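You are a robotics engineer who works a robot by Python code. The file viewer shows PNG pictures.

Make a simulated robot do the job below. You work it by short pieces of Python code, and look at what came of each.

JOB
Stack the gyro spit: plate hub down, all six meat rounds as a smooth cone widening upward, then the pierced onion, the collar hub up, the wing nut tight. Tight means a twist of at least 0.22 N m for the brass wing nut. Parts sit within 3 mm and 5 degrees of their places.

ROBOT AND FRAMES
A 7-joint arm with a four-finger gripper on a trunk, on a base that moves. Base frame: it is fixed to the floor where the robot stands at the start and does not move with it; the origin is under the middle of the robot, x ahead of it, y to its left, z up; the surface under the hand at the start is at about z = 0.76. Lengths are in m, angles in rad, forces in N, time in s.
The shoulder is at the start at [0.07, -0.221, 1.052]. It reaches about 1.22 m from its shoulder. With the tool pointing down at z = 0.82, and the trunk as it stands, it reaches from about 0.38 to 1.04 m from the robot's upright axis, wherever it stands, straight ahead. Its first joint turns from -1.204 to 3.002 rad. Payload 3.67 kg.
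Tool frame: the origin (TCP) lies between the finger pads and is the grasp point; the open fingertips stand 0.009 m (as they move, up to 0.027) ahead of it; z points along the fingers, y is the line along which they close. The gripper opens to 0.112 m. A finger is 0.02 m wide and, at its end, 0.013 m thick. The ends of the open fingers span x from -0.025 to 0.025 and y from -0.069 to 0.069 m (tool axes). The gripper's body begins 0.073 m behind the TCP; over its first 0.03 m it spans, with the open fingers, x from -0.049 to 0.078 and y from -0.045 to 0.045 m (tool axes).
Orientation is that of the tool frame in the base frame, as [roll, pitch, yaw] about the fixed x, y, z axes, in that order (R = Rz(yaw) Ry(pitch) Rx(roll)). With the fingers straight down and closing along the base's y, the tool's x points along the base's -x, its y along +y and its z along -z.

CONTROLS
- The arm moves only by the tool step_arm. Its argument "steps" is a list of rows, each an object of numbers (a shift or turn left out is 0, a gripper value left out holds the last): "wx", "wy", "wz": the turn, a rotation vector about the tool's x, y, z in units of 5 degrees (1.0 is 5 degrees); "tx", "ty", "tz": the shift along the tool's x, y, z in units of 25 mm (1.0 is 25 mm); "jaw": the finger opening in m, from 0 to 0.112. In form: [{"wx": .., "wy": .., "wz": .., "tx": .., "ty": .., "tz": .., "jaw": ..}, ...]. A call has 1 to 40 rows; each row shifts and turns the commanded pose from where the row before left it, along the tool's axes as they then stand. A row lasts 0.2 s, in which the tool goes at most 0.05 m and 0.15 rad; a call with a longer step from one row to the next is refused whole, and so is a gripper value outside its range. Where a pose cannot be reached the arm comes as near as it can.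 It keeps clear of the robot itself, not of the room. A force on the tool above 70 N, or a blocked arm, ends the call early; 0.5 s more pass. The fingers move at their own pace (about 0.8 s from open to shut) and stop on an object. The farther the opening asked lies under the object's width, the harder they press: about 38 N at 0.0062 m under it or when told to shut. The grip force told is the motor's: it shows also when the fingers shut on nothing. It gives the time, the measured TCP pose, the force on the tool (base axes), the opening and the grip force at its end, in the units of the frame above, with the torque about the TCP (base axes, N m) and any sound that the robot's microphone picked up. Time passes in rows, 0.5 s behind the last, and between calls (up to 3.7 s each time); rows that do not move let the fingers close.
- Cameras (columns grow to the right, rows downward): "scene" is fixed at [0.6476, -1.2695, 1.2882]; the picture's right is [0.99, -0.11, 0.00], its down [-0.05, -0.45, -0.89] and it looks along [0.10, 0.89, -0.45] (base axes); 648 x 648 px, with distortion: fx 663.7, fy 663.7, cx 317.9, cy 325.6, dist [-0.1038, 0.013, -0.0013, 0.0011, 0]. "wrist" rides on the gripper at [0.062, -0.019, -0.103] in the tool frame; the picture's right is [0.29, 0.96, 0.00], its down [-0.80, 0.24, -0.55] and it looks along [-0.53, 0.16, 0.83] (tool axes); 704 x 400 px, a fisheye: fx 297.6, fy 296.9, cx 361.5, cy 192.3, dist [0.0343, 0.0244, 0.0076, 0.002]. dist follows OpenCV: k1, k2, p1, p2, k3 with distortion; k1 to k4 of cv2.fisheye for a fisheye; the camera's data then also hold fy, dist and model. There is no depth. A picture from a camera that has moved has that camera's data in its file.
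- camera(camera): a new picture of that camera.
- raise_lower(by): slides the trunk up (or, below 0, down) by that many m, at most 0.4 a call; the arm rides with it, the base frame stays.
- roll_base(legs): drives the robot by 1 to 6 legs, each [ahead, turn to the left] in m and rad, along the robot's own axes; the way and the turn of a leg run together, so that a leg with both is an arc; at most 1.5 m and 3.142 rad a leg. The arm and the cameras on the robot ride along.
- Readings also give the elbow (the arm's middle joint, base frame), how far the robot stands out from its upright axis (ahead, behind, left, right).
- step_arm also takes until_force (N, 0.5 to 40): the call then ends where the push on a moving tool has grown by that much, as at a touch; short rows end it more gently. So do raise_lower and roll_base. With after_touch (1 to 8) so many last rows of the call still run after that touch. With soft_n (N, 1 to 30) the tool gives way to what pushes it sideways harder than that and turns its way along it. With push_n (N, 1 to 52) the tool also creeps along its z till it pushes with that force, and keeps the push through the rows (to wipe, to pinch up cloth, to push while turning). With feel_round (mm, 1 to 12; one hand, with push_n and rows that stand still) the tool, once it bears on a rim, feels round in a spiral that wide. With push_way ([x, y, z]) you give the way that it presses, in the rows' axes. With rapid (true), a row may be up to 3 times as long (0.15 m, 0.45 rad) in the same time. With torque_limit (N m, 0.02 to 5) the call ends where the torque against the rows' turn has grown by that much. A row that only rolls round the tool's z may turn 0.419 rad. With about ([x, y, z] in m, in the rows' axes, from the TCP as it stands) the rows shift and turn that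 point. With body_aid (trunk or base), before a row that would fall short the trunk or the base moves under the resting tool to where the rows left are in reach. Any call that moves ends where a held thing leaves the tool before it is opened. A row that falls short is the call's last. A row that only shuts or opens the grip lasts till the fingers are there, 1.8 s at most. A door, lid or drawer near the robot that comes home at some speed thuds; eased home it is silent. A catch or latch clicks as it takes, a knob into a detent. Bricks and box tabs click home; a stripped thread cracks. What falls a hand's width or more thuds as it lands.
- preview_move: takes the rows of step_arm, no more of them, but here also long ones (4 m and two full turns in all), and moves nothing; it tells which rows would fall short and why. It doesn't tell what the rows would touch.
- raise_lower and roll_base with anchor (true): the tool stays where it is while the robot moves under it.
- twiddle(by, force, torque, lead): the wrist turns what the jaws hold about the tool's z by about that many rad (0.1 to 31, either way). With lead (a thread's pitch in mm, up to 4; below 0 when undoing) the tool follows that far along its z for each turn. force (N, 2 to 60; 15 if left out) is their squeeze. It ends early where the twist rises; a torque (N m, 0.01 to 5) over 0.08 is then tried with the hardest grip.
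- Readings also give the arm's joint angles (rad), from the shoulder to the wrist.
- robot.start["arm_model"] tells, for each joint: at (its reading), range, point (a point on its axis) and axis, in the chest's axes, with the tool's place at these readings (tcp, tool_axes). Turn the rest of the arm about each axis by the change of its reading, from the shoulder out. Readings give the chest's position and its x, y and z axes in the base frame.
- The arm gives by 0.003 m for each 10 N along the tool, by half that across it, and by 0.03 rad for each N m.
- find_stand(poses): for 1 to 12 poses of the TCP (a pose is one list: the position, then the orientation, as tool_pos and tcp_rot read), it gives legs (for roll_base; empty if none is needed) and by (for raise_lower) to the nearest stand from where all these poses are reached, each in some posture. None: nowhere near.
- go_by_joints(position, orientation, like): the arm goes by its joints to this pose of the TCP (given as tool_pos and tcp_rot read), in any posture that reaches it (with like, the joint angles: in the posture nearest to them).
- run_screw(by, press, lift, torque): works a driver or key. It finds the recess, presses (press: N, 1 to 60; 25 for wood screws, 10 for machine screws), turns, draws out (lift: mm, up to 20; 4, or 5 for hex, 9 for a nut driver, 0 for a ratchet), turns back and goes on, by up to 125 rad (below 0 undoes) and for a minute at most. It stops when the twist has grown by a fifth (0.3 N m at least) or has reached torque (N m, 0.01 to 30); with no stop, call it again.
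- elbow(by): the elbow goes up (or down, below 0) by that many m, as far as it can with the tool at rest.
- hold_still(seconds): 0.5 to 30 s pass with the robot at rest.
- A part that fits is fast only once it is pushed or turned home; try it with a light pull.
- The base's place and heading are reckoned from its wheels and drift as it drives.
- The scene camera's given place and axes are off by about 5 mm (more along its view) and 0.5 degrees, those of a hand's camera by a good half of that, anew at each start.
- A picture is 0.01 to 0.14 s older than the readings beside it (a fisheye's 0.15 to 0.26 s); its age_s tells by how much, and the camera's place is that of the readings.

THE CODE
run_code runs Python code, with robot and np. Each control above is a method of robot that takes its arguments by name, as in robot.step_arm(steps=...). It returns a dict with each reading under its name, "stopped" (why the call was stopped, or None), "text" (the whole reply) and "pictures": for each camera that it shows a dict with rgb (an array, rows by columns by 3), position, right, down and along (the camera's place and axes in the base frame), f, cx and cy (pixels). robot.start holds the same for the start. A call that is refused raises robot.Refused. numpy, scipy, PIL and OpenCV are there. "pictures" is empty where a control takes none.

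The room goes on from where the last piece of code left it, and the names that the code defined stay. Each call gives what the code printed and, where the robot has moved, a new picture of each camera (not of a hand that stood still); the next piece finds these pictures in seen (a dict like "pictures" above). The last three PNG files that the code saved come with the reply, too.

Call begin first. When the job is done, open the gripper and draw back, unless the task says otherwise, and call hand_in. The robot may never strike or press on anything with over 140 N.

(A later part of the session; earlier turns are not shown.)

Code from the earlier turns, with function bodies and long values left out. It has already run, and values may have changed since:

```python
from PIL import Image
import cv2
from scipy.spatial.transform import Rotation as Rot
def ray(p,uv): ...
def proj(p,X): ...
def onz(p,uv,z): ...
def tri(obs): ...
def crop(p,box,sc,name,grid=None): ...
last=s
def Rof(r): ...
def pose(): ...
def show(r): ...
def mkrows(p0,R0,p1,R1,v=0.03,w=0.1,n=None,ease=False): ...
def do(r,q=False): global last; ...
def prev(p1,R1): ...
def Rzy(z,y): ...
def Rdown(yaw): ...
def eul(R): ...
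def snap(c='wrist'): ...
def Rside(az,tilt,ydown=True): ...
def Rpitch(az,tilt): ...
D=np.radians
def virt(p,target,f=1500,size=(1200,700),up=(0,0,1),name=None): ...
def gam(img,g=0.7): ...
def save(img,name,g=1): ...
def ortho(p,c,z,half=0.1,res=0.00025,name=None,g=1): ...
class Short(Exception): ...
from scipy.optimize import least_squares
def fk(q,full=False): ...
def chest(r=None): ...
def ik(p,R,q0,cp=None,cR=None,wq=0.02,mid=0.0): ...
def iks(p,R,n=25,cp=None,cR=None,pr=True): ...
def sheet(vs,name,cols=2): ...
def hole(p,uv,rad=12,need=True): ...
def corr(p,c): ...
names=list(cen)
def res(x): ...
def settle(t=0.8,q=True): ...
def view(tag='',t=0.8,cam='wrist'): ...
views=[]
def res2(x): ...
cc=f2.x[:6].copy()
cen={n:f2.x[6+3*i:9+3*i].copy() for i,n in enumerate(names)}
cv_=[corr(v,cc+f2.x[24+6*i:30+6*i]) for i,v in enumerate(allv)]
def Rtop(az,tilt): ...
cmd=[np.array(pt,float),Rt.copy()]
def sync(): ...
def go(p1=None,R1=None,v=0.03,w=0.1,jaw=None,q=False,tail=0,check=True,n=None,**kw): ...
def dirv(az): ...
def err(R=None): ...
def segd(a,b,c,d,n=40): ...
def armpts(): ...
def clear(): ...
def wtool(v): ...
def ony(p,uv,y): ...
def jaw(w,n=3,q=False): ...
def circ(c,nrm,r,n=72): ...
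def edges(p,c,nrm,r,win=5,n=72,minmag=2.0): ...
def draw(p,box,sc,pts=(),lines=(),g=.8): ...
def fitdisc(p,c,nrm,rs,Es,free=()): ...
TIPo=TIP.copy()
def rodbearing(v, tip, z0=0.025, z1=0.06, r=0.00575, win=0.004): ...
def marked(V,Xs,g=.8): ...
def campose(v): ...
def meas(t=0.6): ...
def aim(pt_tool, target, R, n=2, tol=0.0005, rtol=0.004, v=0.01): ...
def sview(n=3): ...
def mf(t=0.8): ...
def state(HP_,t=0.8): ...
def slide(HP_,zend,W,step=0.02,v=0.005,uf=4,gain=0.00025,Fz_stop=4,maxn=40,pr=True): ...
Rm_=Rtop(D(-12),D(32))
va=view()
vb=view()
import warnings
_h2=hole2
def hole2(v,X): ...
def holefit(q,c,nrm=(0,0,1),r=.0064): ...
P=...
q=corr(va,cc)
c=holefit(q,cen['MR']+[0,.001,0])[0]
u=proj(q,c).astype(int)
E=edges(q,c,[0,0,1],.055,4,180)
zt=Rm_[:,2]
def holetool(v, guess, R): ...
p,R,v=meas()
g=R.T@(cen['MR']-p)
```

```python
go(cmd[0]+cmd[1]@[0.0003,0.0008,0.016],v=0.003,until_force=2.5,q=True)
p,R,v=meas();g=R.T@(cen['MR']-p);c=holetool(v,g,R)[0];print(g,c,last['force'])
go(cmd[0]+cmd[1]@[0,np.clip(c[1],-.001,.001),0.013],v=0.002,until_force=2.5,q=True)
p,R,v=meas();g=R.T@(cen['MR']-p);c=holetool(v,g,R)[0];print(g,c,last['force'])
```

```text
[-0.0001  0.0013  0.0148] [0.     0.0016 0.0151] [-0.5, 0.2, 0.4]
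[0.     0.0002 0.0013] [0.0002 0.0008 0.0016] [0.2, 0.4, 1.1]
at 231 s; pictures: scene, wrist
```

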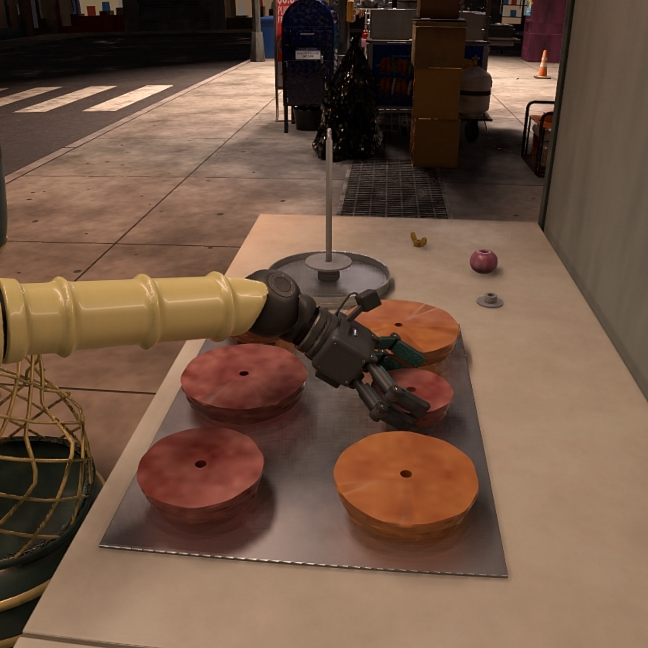

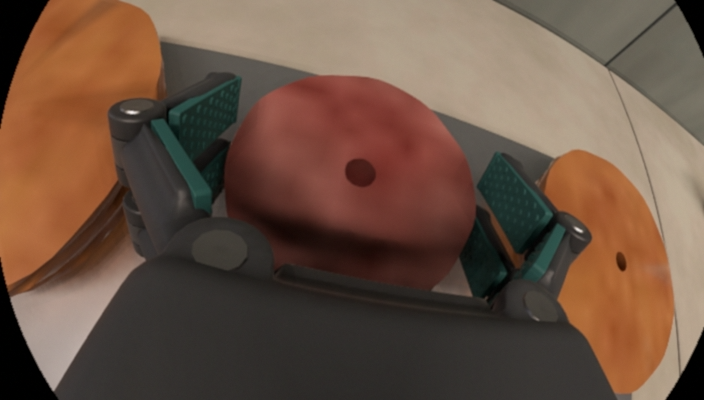

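```python
go(cmd[0]+cmd[1]@[0,0.0005,0.0115],v=0.002,until_force=2.5,q=True)
p,R,v=meas();g=R.T@(cen['MR']-p);c=holetool(v,g,R)[0];print(g,c,last['force'])
jaw(0.098)
p,R,v=meas();g=R.T@(cen['MR']-p);c=holetool(v,g,R)[0];print(g,c,last['force'])
vg=v
go(cmd[0]+[0,0,0.03],v=0.005,q=True);settle(q=False)
p,R,v=meas();c2=holetool(v,c,R);print(c2)
Image.fromarray(np.abs(v['rgb'].astype(int)//2+vg['rgb']//2).astype(np.uint8)).resize((1408,800)).save('a.png')
```

```text
[ 0.0011 -0.0012 -0.01  ] [ 0.0011 -0.0003 -0.01  ] [-0.1, 0.8, -0.1]
t 233.9 pos [0.8662, -0.5416, 0.8045] rot [-3.139, -1.004, -0.212] F [0.5, 0.3, 2.7] T [0.11, 0.05, 0.0] w 0.1073 g 33.7 stop None
   > mean force: [0.51, 0.42, 1.42]
   > joints allow a turn about the tool's z of: [2.094, -6.283]
[ 0.0014 -0.0006 -0.0105] [ 0.0015  0.0005 -0.0104] [0.9, 0.8, 1.8]
t 237.1 pos [0.867, -0.5421, 0.8342] rot [-3.139, -1.004, -0.212] F [0.1, -0.4, -3.0] T [0.0, -0.04, 0.04] w 0.1073 g 33.9 stop None
   > mean force: [0.19, -0.07, -2.44]
(array([ 0.0015,  0.0005, -0.0104]), np.float64(0.00646554032387869), np.float64(0.06329152767919985))
at 238 s; pictures: scene, wrist, a.png
```

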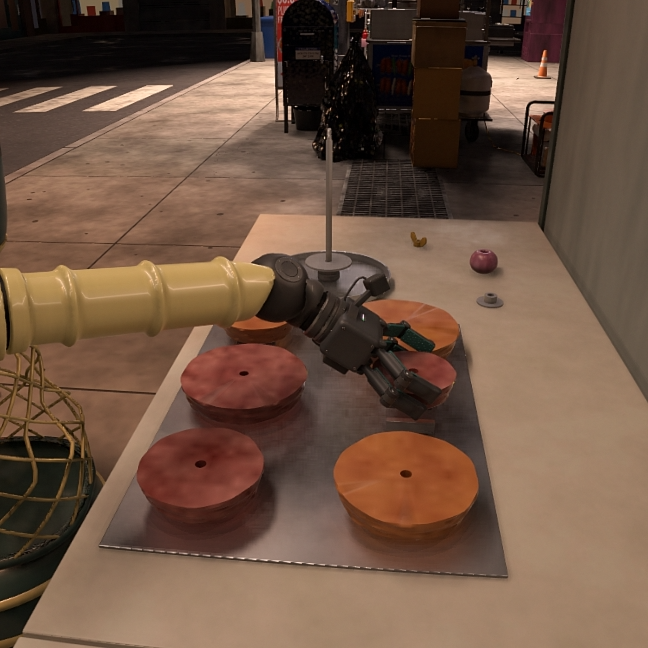

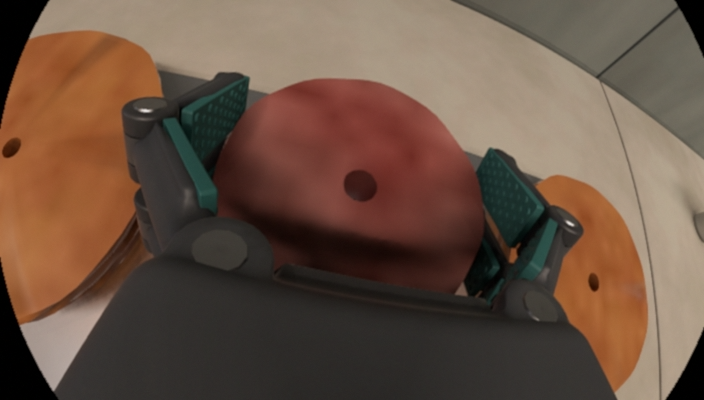

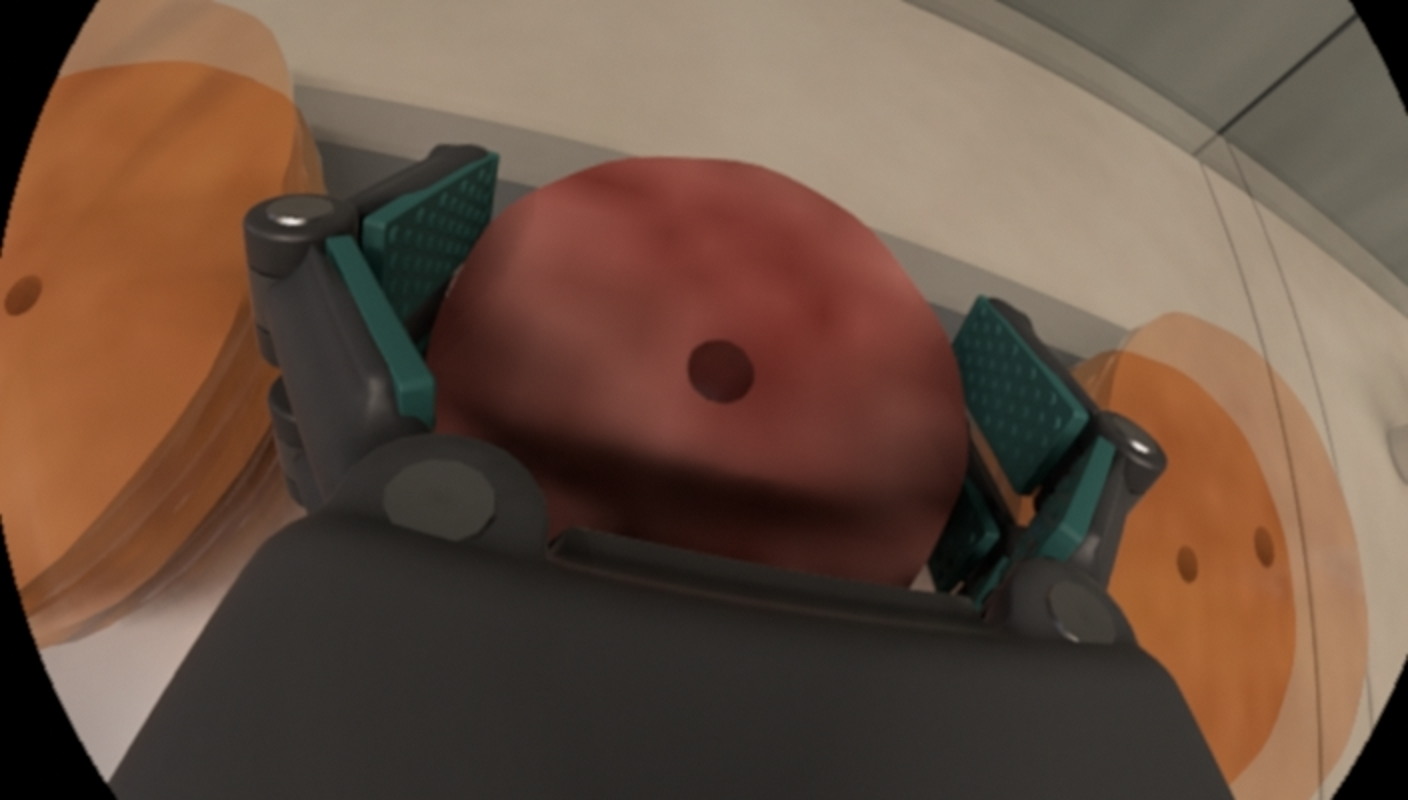

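```python
HP=c2[0].copy();Rg=R.copy();nup=Rg.T@[0,0,1]
AXS=np.array([0.8104,-0.0540,1.064]);TIP=AXS.copy()
Rz=lambda a:Rot.from_rotvec([0,0,a]).as_matrix()
def descend(pt,R,heights,v=0.004,uf=None,rot=True):
    # pt: tool-fixed point to be kept on the spit's axis; heights above the tip
    for i,h in enumerate(heights):
        p,Rm,vw=meas();e=AXS-(p+Rm@pt);er=Rot.from_matrix(R@Rm.T)
        print('  at',np.round(-e*1000,1),'rot',np.round(er.as_rotvec()*1000,1),'F',last.get('mean force',last['force']))
        if h is None: break
        Rc=(Rot.from_rotvec(er.as_rotvec()*0.7).as_matrix() if rot and er.magnitude()>0.005 else np.eye(3))@cmd[1]
        k=0.75 if np.linalg.norm(e[:2])<0.003 else 1
        kw={'until_force':uf} if uf else {}
        r=go(cmd[0]+cmd[1]@pt+np.r_[k*e[:2],e[2]+h]-Rc@pt,Rc,v=v,q=True,**kw)
        if r['stopped']: return False
    return True
Rs=Rz(D(32))@Rg
go([0.85,-0.52,0.95],v=0.02,q=True)
go([0.80,-0.25,1.13],Rz(D(20))@Rg,v=0.025,q=True);clear()
go(AXS+[0,0,0.075]-Rs@HP,Rs,v=0.02,q=True);clear()
HB=HP-0.03*nup
descend(HB,Rs,[0.03,0.017,0.005,None])
print(holetool(views[-1],HP,Rg))
S=sview();V=virt(S,TIPo+[0,0,.015],f=7000,size=(1000,600));Image.fromarray(marked(V,[TIPo,TIPo+[0,0,.035]],.6)).save('a.png')
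```

```text
q [1.395, 1.04, 2.007, 2.087, 0.859, 1.213, 0.927] elb [ 0.3525 -0.6535  1.1122] wr [ 0.6176 -0.2768  1.2521] spit dist up/fore 0.717 0.35
  q [1.435, 0.723, 1.955, 2.007, 0.819, 1.237, 0.93] elb [ 0.4737 -0.5385  1.1085] wr [ 0.6443 -0.1132  1.2559] spit dist up/fore 0.591 0.261
  at [ 1.4  3.  47.8] rot [-3.6 -5.1 -4.1] F [-0.5, 0.0, -2.84]
  at [ 0.1 -2.2 28.3] rot [-3.6 -5.7 -3.1] F [0.29, -0.29, -2.69]
  at [-0.6 -1.5 17. ] rot [ 5.4 -1.6  3.3] F [0.06, -0.29, -2.23]
  at [-0.  -0.1  4.2] rot [-5.4  0.1  1.7] F [-0.38, -0.02, -2.53]
(array([ 0.0015,  0.0005, -0.0104]), np.float64(0.0064369484787111355), np.float64(0.05291690447909282))
at 251 s; pictures: scene, wrist, a.png
```

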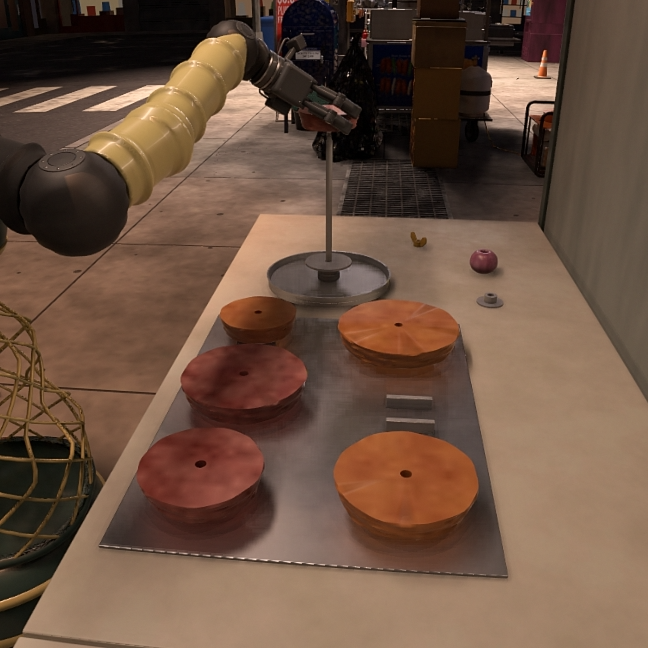

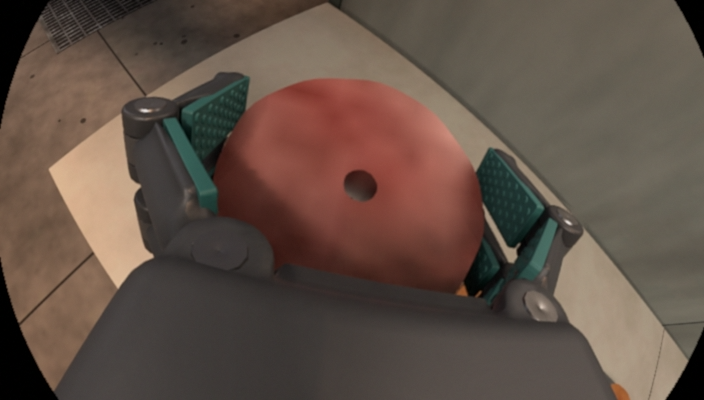

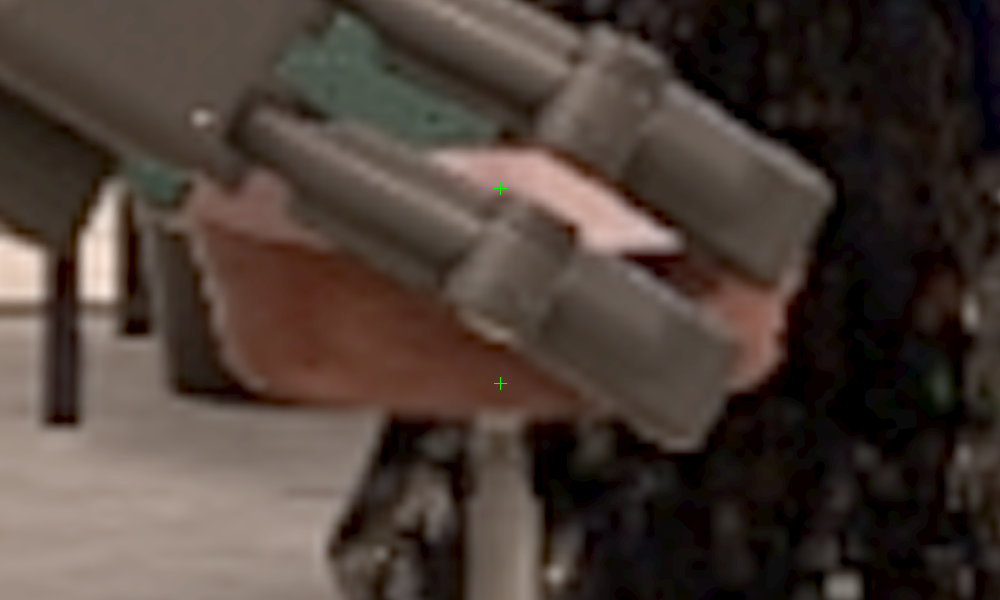

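```python
ok=descend(HB,Rs,[-0.005,-0.013,None],v=0.002,uf=3,rot=False)
if ok: print(slide(HB,1.03,2.55,step=0.008,v=0.002,uf=5,maxn=8))
```

```text
at [ 0.  -0.1  4.2] rot [-4.9  0.3  2.6] F [-0.26, -0.11, -2.63]
  at [ 0.1  0.7 -3.6] rot [-5.2  0.7  2.1] F [0.05, 0.08, -2.99]
  at [ -0.8   1.1 -13.1] rot [-5.1  0.7  2.3] F [-0.24, -0.02, -1.99]
   [   0.7   -0.1 1043.3] F [ 0.52 -0.06 -2.56] T [-0.01, -0.01, 0.03] elb 1.071 
   [   3.    -0.2 1033.2] F [-1.02  1.61 -1.86] T [0.0, -0.01, 0.02] elb 1.0645 
   [   2.1   -0.6 1030.9] F [ 0.18  1.04 -2.36] T [0.02, -0.04, 0.01] elb 1.0601 
there
at 261 s; pictures: scene, wrist
```

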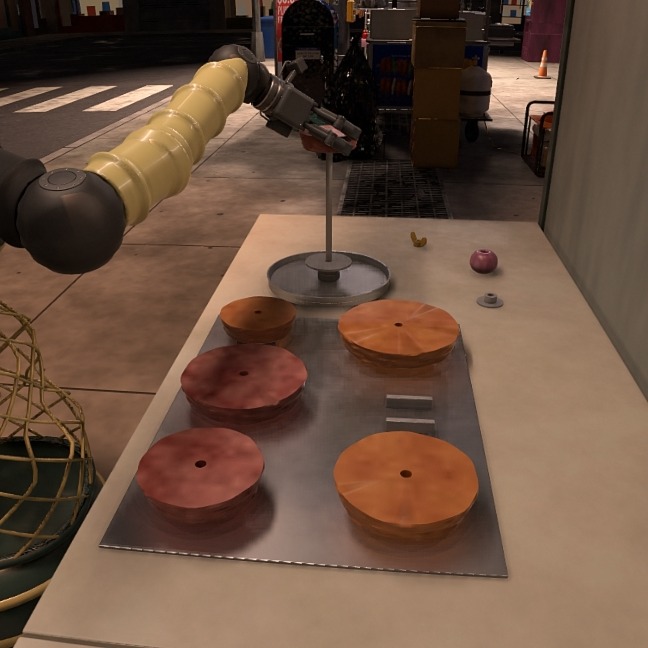

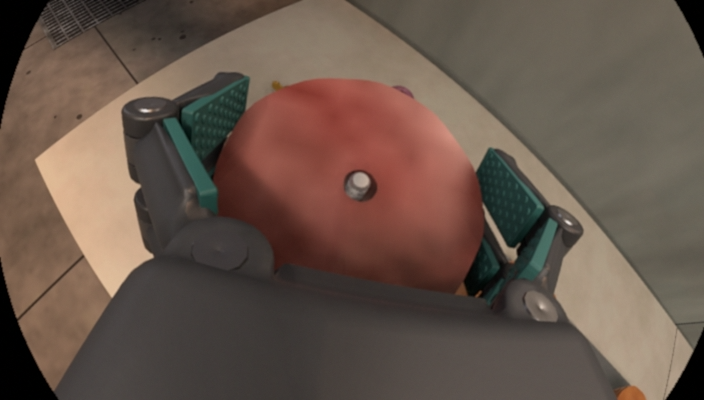

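```python
res_=slide(HB,0.815,2.55,uf=5);print(res_);clear()
if res_=='there': print(slide(HB,0.795,2.55,step=0.01,v=0.0015,uf=5,Fz_stop=2.5,maxn=3))
```

```text
[   1.5    0.  1011.4] F [-0.14  0.05 -2.8 ] T [0.02, 0.01, 0.02] elb 1.0551 
   [  0.6   0.3 989.3] F [ 0.57 -0.58 -2.25] T [0.02, -0.01, -0.04] elb 1.0434 
   [  1.4   0.9 970.7] F [-0.41 -1.04 -3.06] T [0.01, -0.01, 0.01] elb 1.0346 
   [ -0.4   0.7 961.3] F [ 0.91 -0.21 -2.58] T [-0.05, -0.05, -0.02] elb 1.0329 STOP
   [  1.    0.7 940.4] F [ 0.07 -0.27 -2.49] T [0.03, -0.04, 0.0] elb 1.021 
   [  0.4  -0.1 920.6] F [-0.41 -0.73 -2.45] T [-0.01, -0.01, -0.02] elb 1.015 
   [  0.9   0.9 901.4] F [-1.1  -0.71 -2.59] T [-0.02, -0.01, -0.03] elb 1.0011 
   [  1.2   0.4 882. ] F [ 0.32 -0.44 -2.69] T [0.03, -0.02, 0.02] elb 0.9948 
   [  1.4   1.3 862.1] F [ 0.31 -1.4  -2.88] T [-0.03, 0.0, 0.04] elb 0.9839 
   [  0.3  -0.2 842. ] F [ 2.07  0.5  -2.67] T [0.04, -0.03, 0.0] elb 0.9712 
   [  1.4   1.3 820.8] F [-0.39 -2.25 -2.43] T [-0.04, -0.03, -0.01] elb 0.9672 
   [  0.8  -0.5 816.2] F [ 0.18 -0.17 -2.84] T [0.01, -0.02, 0.01] elb 0.9597 
   [  1.   -0.7 815.1] F [ 0.22  0.38 -2.58] T [0.03, -0.02, 0.01] elb 0.9601 
there
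  q [1.066, 0.74, 1.794, 1.957, 0.335, 0.97, 1.098] elb [ 0.4239 -0.5454  0.9605] wr [ 0.6417 -0.1162  0.956 ] spit dist up/fore 0.624 0.18
   [  2.   -0.7 808.3] F [-0.45  0.45 -2.09] T [-0.04, -0.04, -0.01] elb 0.9586 STOP
   [  0.8   0.1 808.5] F [-0.09  0.15 -2.53] T [0.01, -0.04, 0.03] elb 0.9594 STOP
   [  0.8   0.8 807.5] F [ 0.22 -0.13 -2.35] T [0.02, -0.02, 0.04] elb 0.9574 STOP
max
at 289 s; pictures: scene, wrist
```

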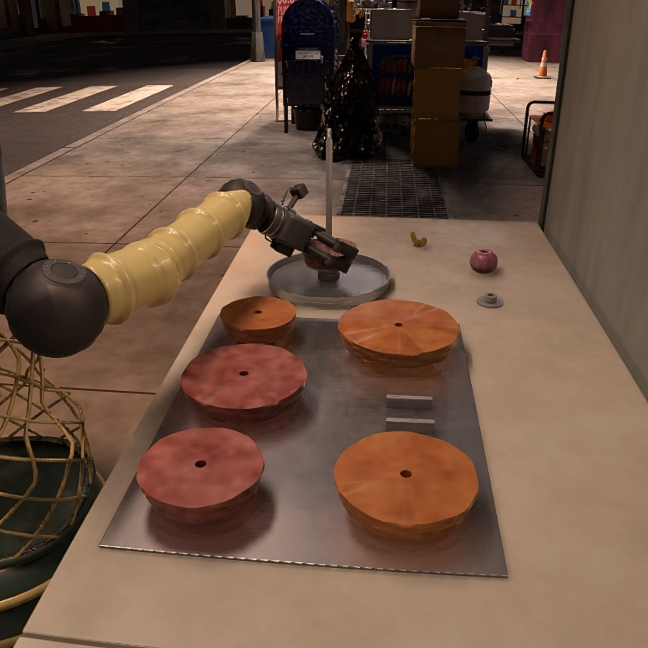

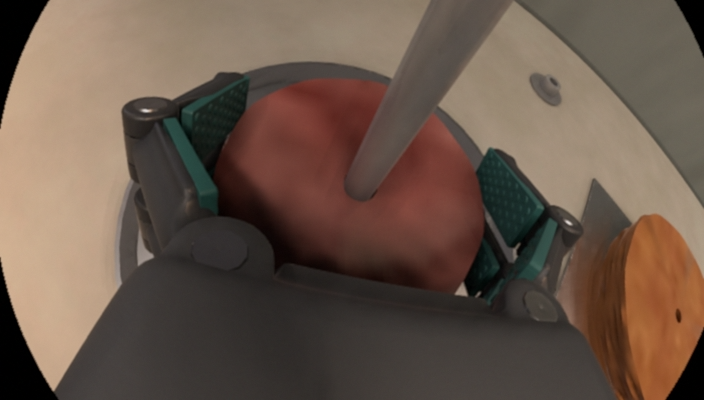

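```python
jaw(0.112)
go(cmd[0]-0.045*cmd[1][:,2],v=0.003,until_force=4)
if not last['stopped']: go(cmd[0]-0.07*cmd[1][:,2],v=0.012,q=True)
v=view();S=sview();crop(S,(280,225,380,300),10,'a.png');clear()
for yd in (True,):
  for nm,p,az in [('FL',cen['FL']-0.055*dirv(D(-12))-[0,0,.01],-12),('NL',cen['NL']-0.06*dirv(D(-25))-[0,0,.01],-25),('NR',cen['NR']-0.07*dirv(D(-25))-[0,0,.01],-25),('spit lo',[0.75,-0.08,.86],20),('spit hi',[0.75,-0.08,1.1],20),('prof',[0.75,-0.72,1.0],-10)]:
    print(yd,nm);iks(p,Rside(D(az),D(3),yd),n=20)
```

```text
t 289.9 pos [0.8181, -0.0495, 0.8305] rot [-3.133, -1.006, 0.337] F [-0.2, 0.2, -0.3] T [-0.01, -0.02, 0.0] w 0.112 g 0.0 stop None
   > mean force: [-0.1, -0.05, 0.0]
   > joints allow a turn about the tool's z of: [2.443, -5.585]
t 293.5 pos [0.783, -0.0644, 0.8556] rot [-3.133, -1.006, 0.338] F [0.1, -0.8, -0.2] T [0.03, -0.01, -0.01] w 0.112 g 0.0 stop None
   > joints allow a turn about the tool's z of: [2.443, -5.76]
  q [1.086, 0.883, 1.808, 2.218, 0.363, 1.091, 1.147] elb [ 0.383  -0.6003  0.992 ] wr [ 0.5501 -0.1494  1.0115] spit dist up/fore 0.679 0.277
True FL
[ 1.73  0.59  0.38  2.31 -0.28  1.95 -2.18] elb [ 0.5  -0.5   1.19] marg 0.06
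[ 0.8   1.07  1.54  2.31  2.42 -1.54  0.25] elb [ 0.26 -0.66  0.95] marg 0.21
[ 1.84 -0.24 -0.13  2.31 -2.73 -1.88  1.92] elb [ 0.56 -0.1   1.25] marg 0.12
[ 1.85  0.04  0.03  2.31  0.2   1.97 -1.52] elb [ 0.57 -0.24  1.26] marg 0.03
True NL
[ 1.3   1.67  0.98  2.15 -0.81  1.19 -2.4 ] elb [ 0.04 -0.74  1.14] marg 0.36
[ 0.23 -0.28 -1.99  2.15  0.84  0.94  0.54] elb [ 0.19 -0.11  0.66] marg 0.12
[ 1.73  1.73  0.6   2.15  2.32 -1.13  0.68] elb [ 0.01 -0.74  1.11] marg 0.36
[-0.08 -0.09 -2.27  2.15 -2.39 -0.67 -2.23] elb [ 0.04 -0.2   0.63] marg 0.29
[ 1.48 -0.04 -0.82  2.15 -2.79 -1.8   2.56] elb [ 0.58 -0.23  1.08] marg 0.07
[ 2.11  0.89 -0.36  2.15 -0.5   1.7  -1.76] elb [ 0.35 -0.63  1.29] marg 0.3
[ 2.43  1.28 -0.39  2.15  2.43 -1.45  1.02] elb [ 0.18 -0.72  1.23] marg 0.36
True NR
[ 1.95  1.15  0.29  1.76 -0.5   1.17 -2.11] elb [ 0.28 -0.69  1.2 ] marg 0.75
[ 0.89 -0.28 -1.65  1.76  0.6   1.01  0.04] elb [ 0.46 -0.11  0.83] marg 0.12
[ 1.42  1.36  1.03  1.76  2.55 -1.03  0.76] elb [ 0.2  -0.72  1.11] marg 0.31
[ 0.32 -0.02 -2.33  1.76 -2.56 -0.62 -2.33] elb [ 0.25 -0.24  0.66] marg 0.24
[ 1.89  0.39 -0.41  1.76 -0.06  1.42 -1.29] elb [ 0.53 -0.43  1.27] marg 0.59
True spit lo
[ 1.93  0.35  0.4   2.11 -0.44  1.42 -2.08] elb [ 0.54 -0.38  1.29] marg 0.41
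[ 1.41  0.82  1.13  2.11  2.56 -1.07  0.44] elb [ 0.43 -0.58  1.08] marg 0.3
True spit hi
[ 2.46  0.34  0.36  2.28 -0.22  1.15 -1.99] elb [ 0.4  -0.38  1.51] marg 0.23
True prof
[ 1.6   1.62  1.27  1.82 -0.55  0.43 -2.6 ] elb [ 0.07 -0.74  1.14] marg 0.4
[ 0.91 -0.04 -1.92  1.82  0.48  1.39  0.42] elb [ 0.48 -0.23  0.84] marg 0.36
[ 1.67  1.62  1.2   1.82  2.6  -0.43  0.53] elb [ 0.07 -0.74  1.14] marg 0.26
[ 0.33  0.39 -2.47  1.82 -2.37 -0.92 -2.04] elb [ 0.24 -0.44  0.71] marg 0.1
[ 2.25  0.41 -0.66  1.82 -0.55  1.32 -1.13] elb [ 0.44 -0.45  1.42] marg 0.69
[ 2.59  0.88 -0.39  1.82  2.38 -0.96  1.51] elb [ 0.26 -0.63  1.4 ] marg 0.38
at 296 s; pictures: scene, wrist, a.png
```

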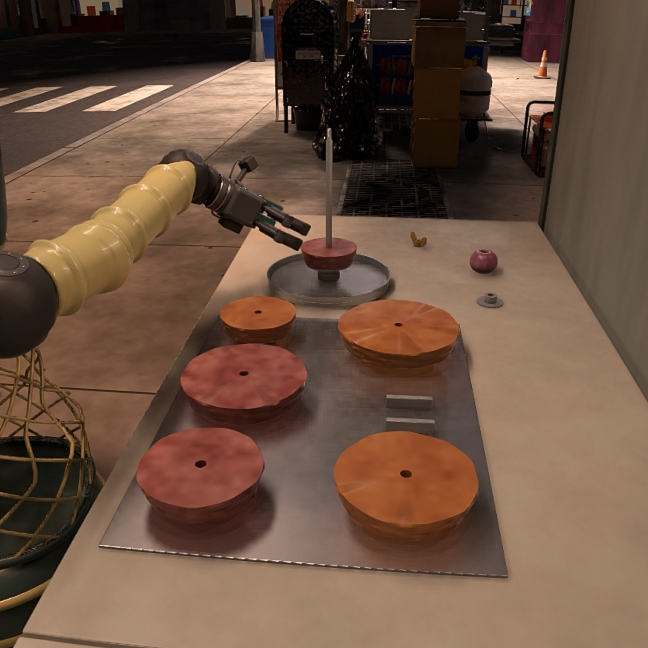

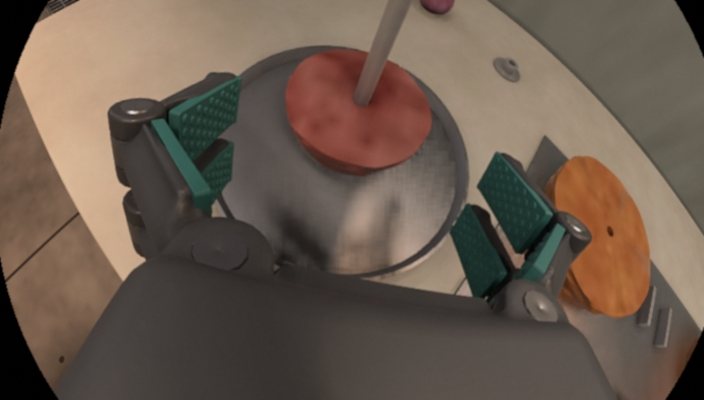

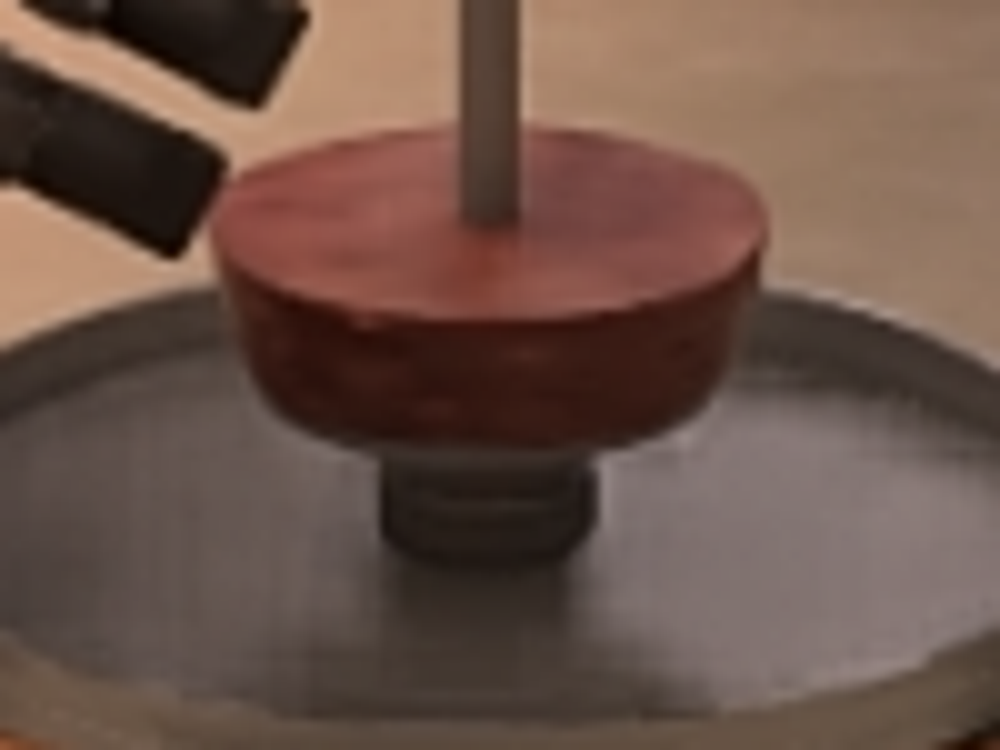

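```python
def Ru(az,tilt=0): return Rside(D(az),D(tilt),False)
go([0.70,-0.2,1.0],Rtop(D(10),D(25)),q=True)
go([0.72,-0.45,1.02],Ru(-6,10),q=True);clear()
go([0.74,-0.78,1.08],Ru(-8,0),q=True);clear()
ims=[];prof={}
for w in (0.06,0.045,0.03):
    jaw(w,q=True);settle();S=sview();p,R=pose();p=p-[0.0,0.0012,0]
    # picture in the plane through the near fingers' side
    res_=0.00025;u,vv=np.meshgrid(np.arange(1400),np.arange(520))
    X=p+(-0.30+u*res_)[...,None]*R[:,2]+(0.065-vv*res_)[...,None]*R[:,1]-0.025*R[:,0]
    m=proj(S,X.reshape(-1,3)).reshape(520,1400,2).astype(np.float32);im=gam(cv2.remap(S['rgb'],m[...,0],m[...,1],cv2.INTER_CUBIC),.55).copy()
    for z in np.arange(-0.3,0.051,0.01): cv2.line(im,(int((z+.3)/res_),255),(int((z+.3)/res_),265 if abs(z*20-round(z*20))>.01 else 280),(0,255,0),1)
    for y in np.arange(-0.06,0.061,0.01): cv2.line(im,(1380,int(round((.065-y)/res_))),(1400,int(round((.065-y)/res_))),(0,255,0),1)
    ims.append(im);prof[w]=view(t=0)
sheet(ims,'a.png',1)
```

```text
q [1.283, 1.484, 1.667, 2.255, -0.01, 0.873, 0.021] elb [ 0.1397 -0.7358  1.1285] wr [ 0.5031 -0.4276  1.0604] spit dist up/fore 0.773 0.484
  q [1.47, 1.67, 1.524, 1.752, -0.564, 0.262, 0.557] elb [ 0.0475 -0.7583  1.1481] wr [ 0.5236 -0.7543  1.0774] spit dist up/fore 0.775 0.757
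at 311 s; pictures: scene, wrist, a.png
```

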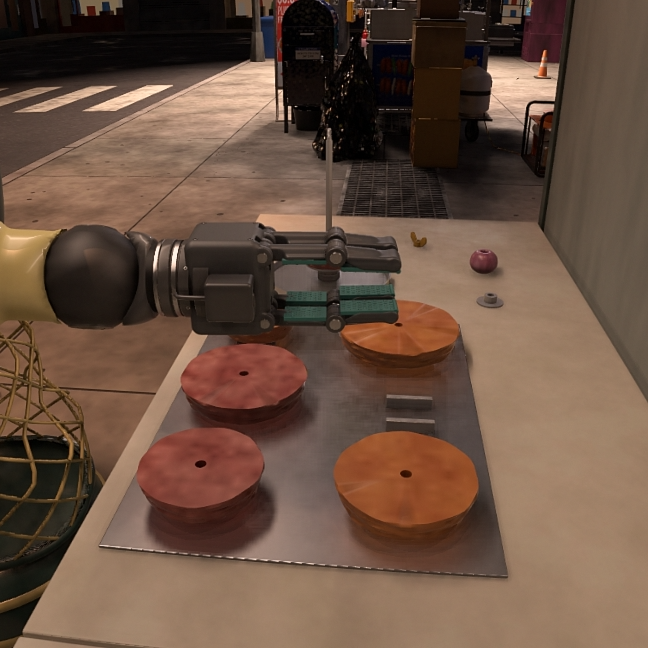

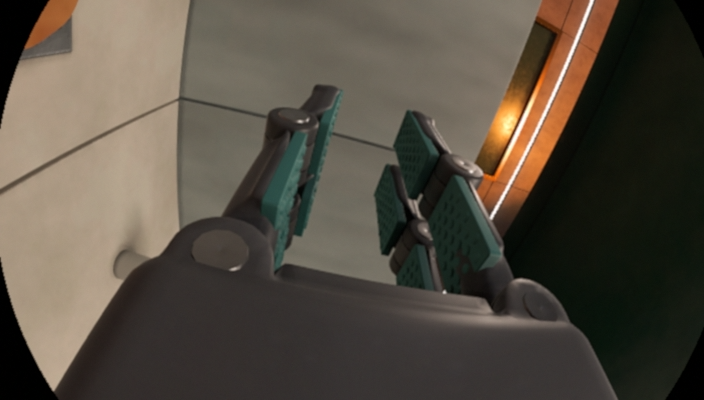

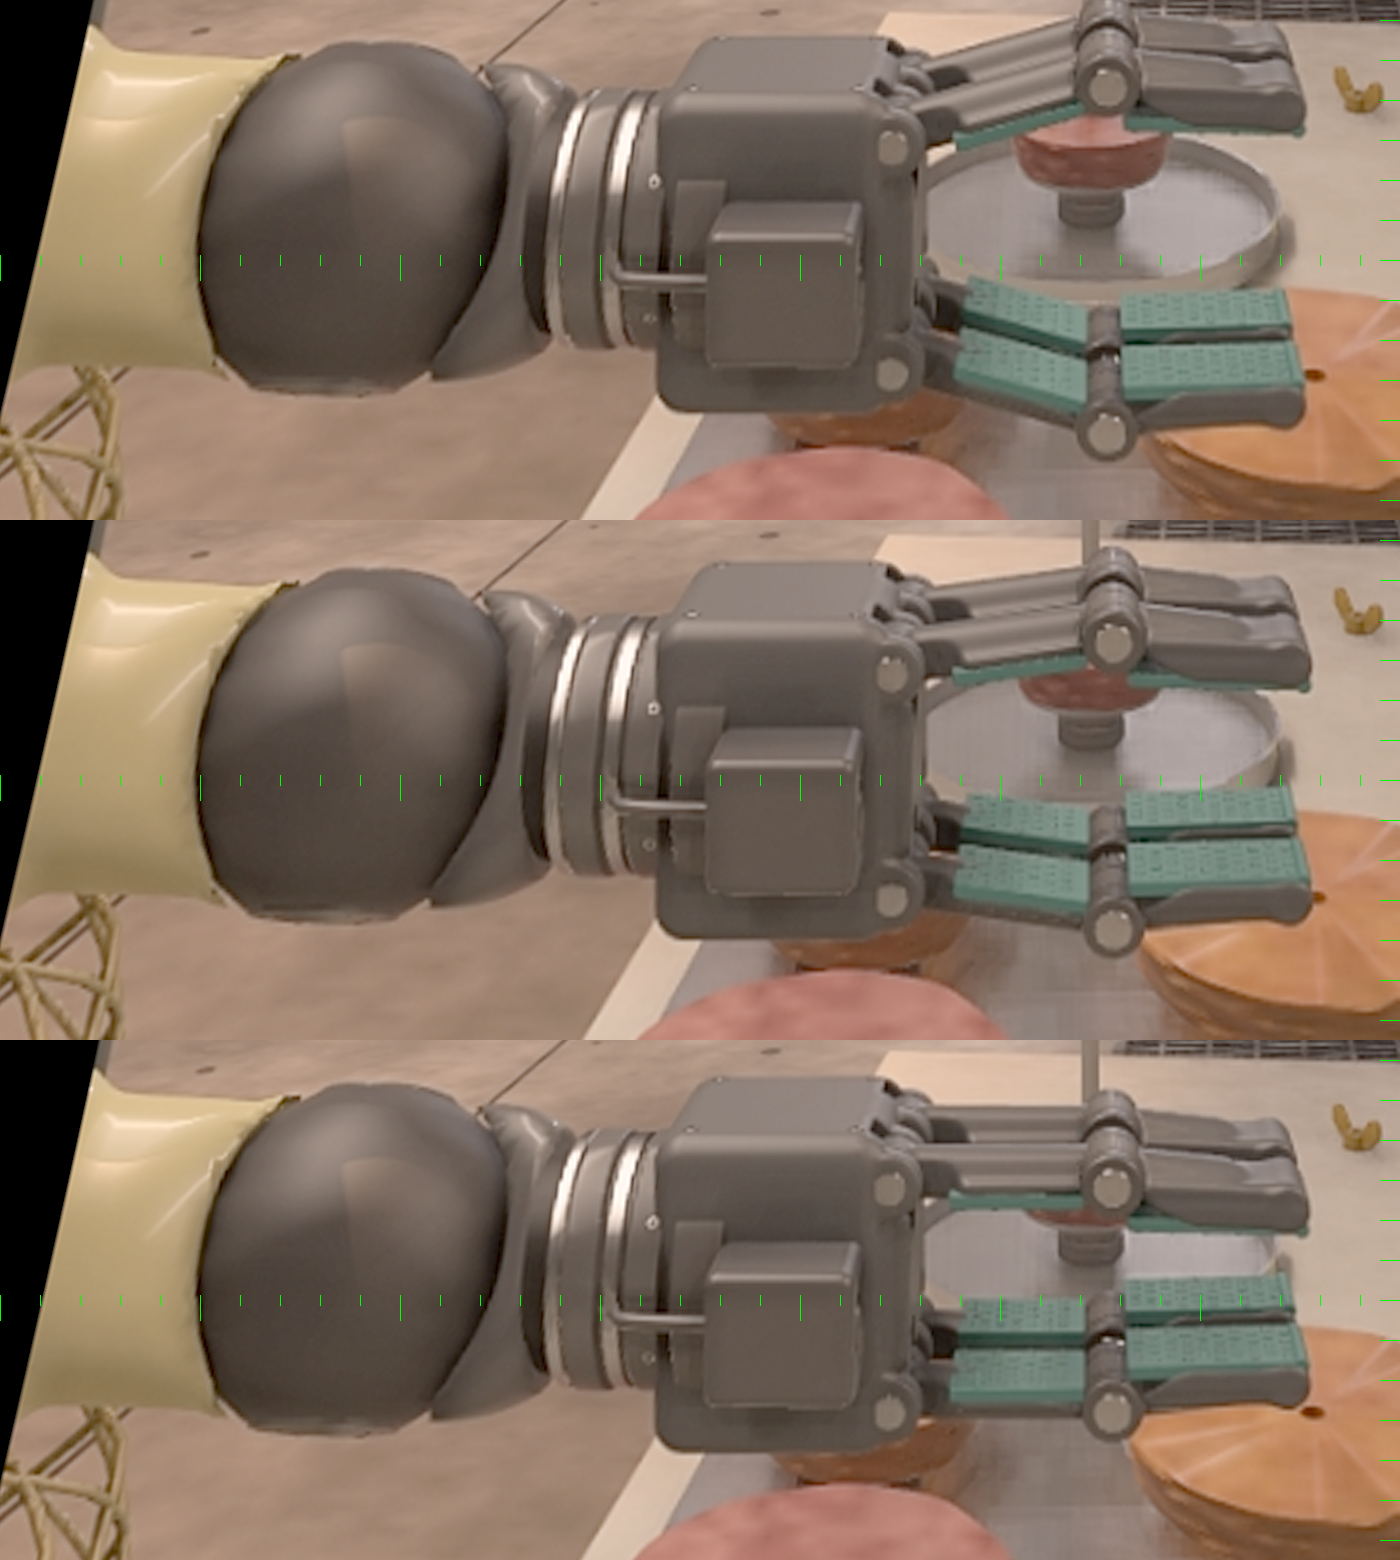

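```python
S=sview();im=ortho(S,cen['MR'],0.781,half=0.06,res=0.0002,g=.7);cv2.drawMarker(im,(300,300),(0,255,0));save(im,'a.png',.7)
go([0.66,-0.5,1.0],Ru(-12,10),q=True,jaw=0.047)
do(robot.raise_lower(by=0.12),True);cmd[0]=cmd[0]+[0,0,.12];err();clear()
U=dirv(D(-12));Vl=dirv(D(78))
Rk=Ru(-12,9.5)
go(cen['FL']-0.125*U+[0,0,0.10],Rk,q=True);clear()
go(cen['FL']-0.115*U+[0,0,0.008],Rk,q=True,v=0.015);clear();v=view();err()
V=virt(corr(v,cc),cen['FL']-[0,0,.02],f=900,size=(1200,700));save(V['rgb'],'b.png',.7)
```

```text
err p [ 3.3 -0.1 -2.3] rot [3.9595 9.0469 1.6528]
  q [1.408, 1.609, 1.45, 2.325, -0.117, 0.923, 0.122] elb [ 0.0785 -0.7427  1.2646] wr [ 0.4494 -0.455   1.1581] spit dist up/fore 0.794 0.548
  q [1.044, 1.049, 1.183, 2.429, -0.62, 1.714, 0.326] elb [ 0.3053 -0.6554  1.1138] wr [ 0.3311 -0.2037  0.9495] spit dist up/fore 0.746 0.502
  q [0.956, 0.979, 1.14, 2.244, -0.695, 1.679, 0.449] elb [ 0.3131 -0.6332  1.0779] wr [ 0.339  -0.2068  0.8561] spit dist up/fore 0.733 0.496
  err p [ 0.873   1.3788 -0.1745] rot [3.6958 7.8011 1.6516]
at 321 s; pictures: scene, wrist, a.png, b.png
```

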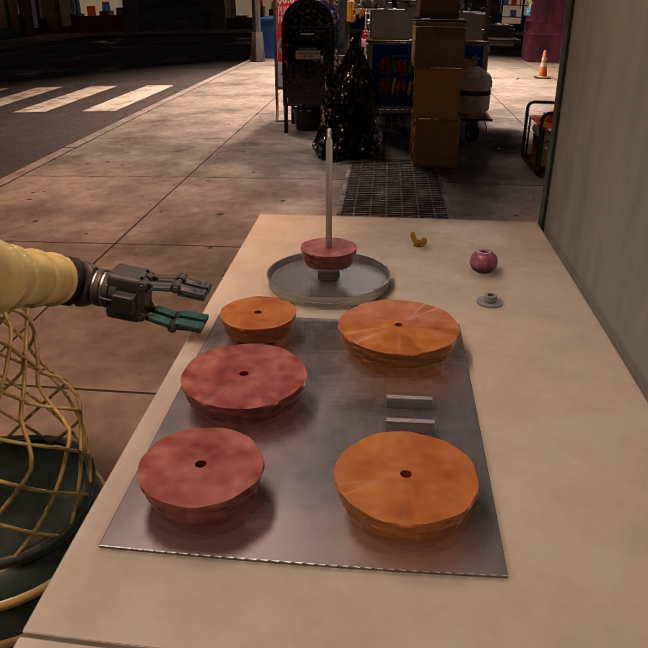

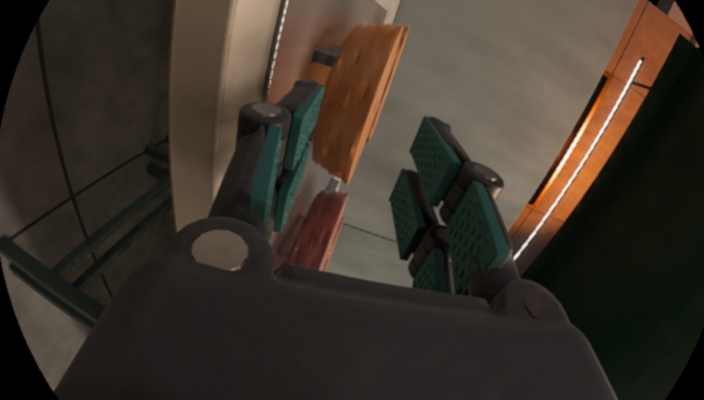

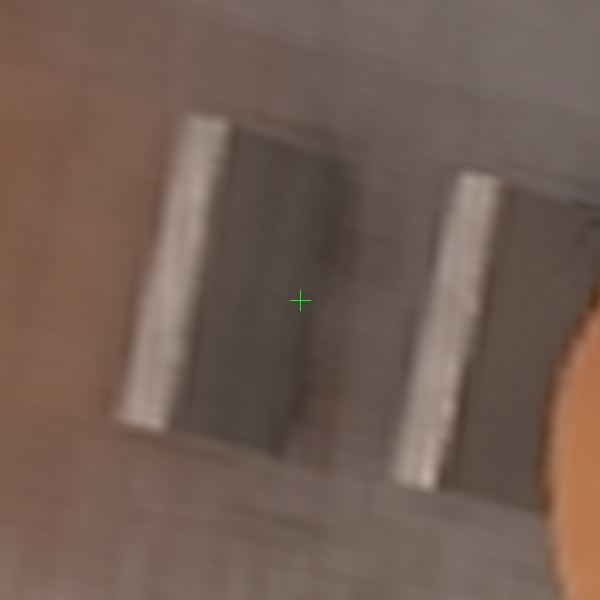

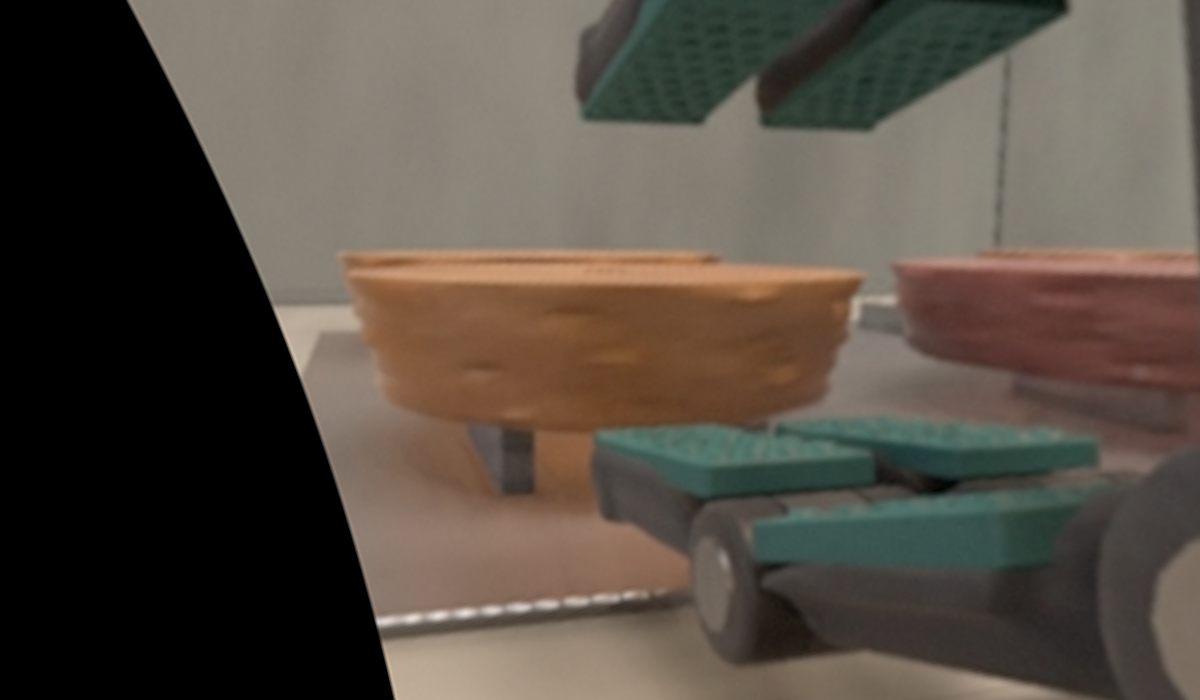

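```python
p,R,v=meas();cmd[0],cmd[1]=p,R
go(np.r_[(cen['FL']-0.092*U)[:2],0.810],Rk,v=0.006,q=True)
r=go(cmd[0]-[0,0,0.014],v=0.001,until_force=2.5)
p,R,v=meas();print(p,np.degrees(np.arcsin(-R[2,2])),R[2,0],last['mean force'],last['torque'])
V=virt(corr(v,cc),cen['FL']-[0,0,.02],f=900,size=(1200,700));save(V['rgb'],'b.png',.7)
```

```text
t 326.0 pos [0.5753, -0.2569, 0.8037] rot [1.744, 0.0, 1.363] F [-0.6, 0.8, 0.9] T [0.0, -0.01, -0.03] w 0.0464 g 0.2 stop stopped in row 11: the force on the tool changed by as much as was asked; the commanded pose now lies on the row's line, as far along as the tool got
   > joints allow a turn about the tool's z of: [2.793, -5.061]
   > stopped in row 11: the force on the tool changed by as much as was asked; the commanded pose now lies on the row's line, as far along as the tool got
[ 0.5745 -0.2574  0.803 ] 9.913340519968042 0.002387159313349596 [-0.14, 0.43, 1.87] [-0.05, 0.0, -0.01]
at 327 s; pictures: scene, wrist, b.png
```

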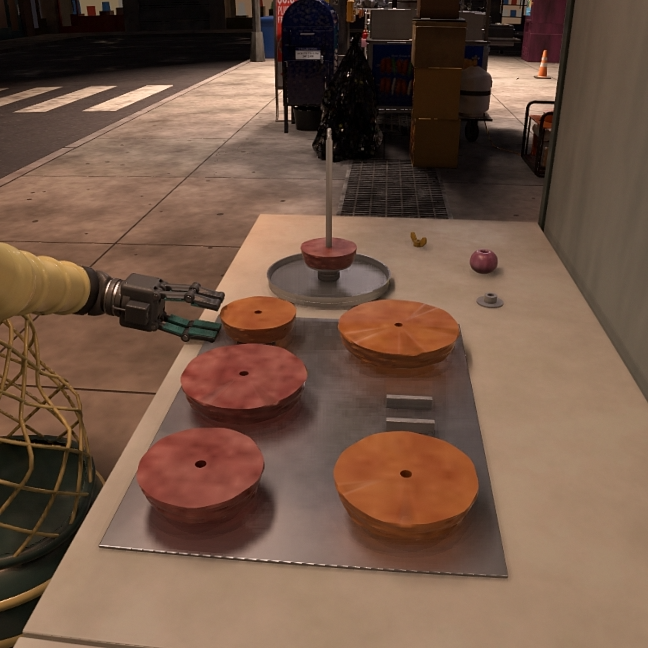

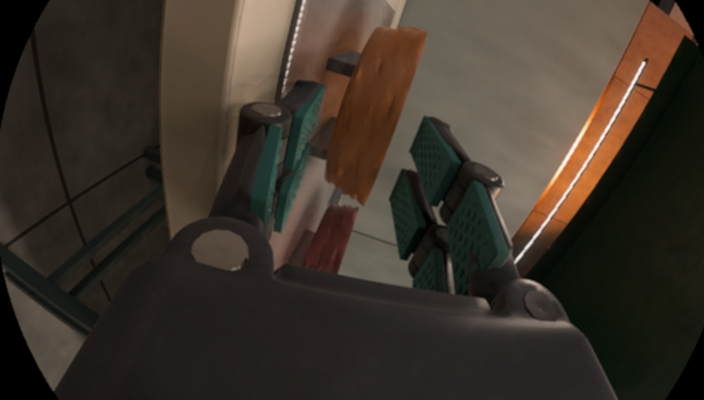

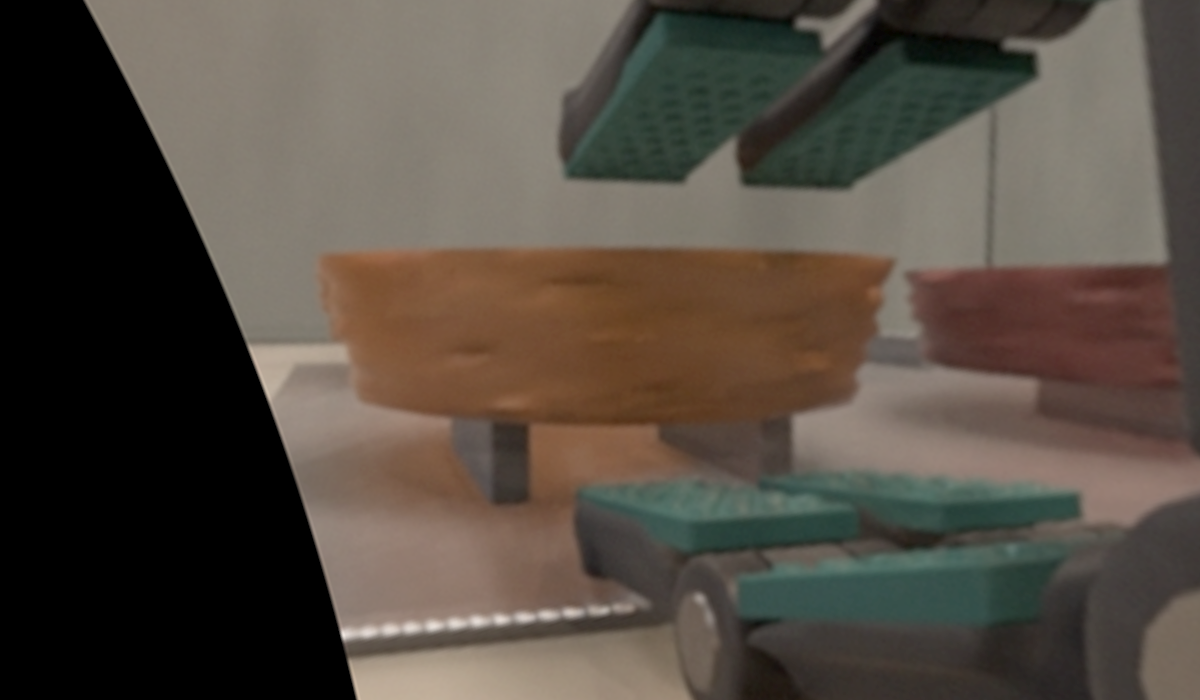

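```python
def pinch_in(n,az,dist,z=0.8045):
    u=dirv(D(az));tgt=np.r_[(cen[n]-dist*u)[:2],z]
    p,R,v=meas();go(cmd[0]+[0,0,z-p[2]],q=True)
    p,R,v=meas();e=tgt-p;print('start',p,e)
    e1=e-0.008*u
    r=go(cmd[0]+e1,v=0.003,until_force=3,q=True)
    if not r['stopped']:
        p,R,v=meas();e=tgt-p;print('mid',p,e,last['mean force'])
        r=go(cmd[0]+e*[1,1,.6],v=0.002,until_force=3,q=True)
    p,R,v=meas();print('end',p,'tilt',np.degrees(np.arcsin(-R[2,2])),'hole in tool',R.T@(cen[n]-p),last['mean force'])
    V=virt(corr(v,cc),cen[n]-[0,0,.02],f=800,size=(1200,700));save(V['rgb'],'b.png',.7)
    return r
r=pinch_in('FL',-12,0.059)
```

```text
start [ 0.5739 -0.2579  0.8045] [ 0.0329 -0.0065  0.    ]
mid [ 0.6009 -0.2626  0.8034] [ 0.0059 -0.0018  0.0011] [-0.43, 1.01, 1.09]
end [ 0.6043 -0.2658  0.8041] tilt 9.451643699143593 hole in tool [0.0017 0.0167 0.0592] [0.26, -0.07, -0.11]
at 333 s; pictures: scene, wrist, b.png
```

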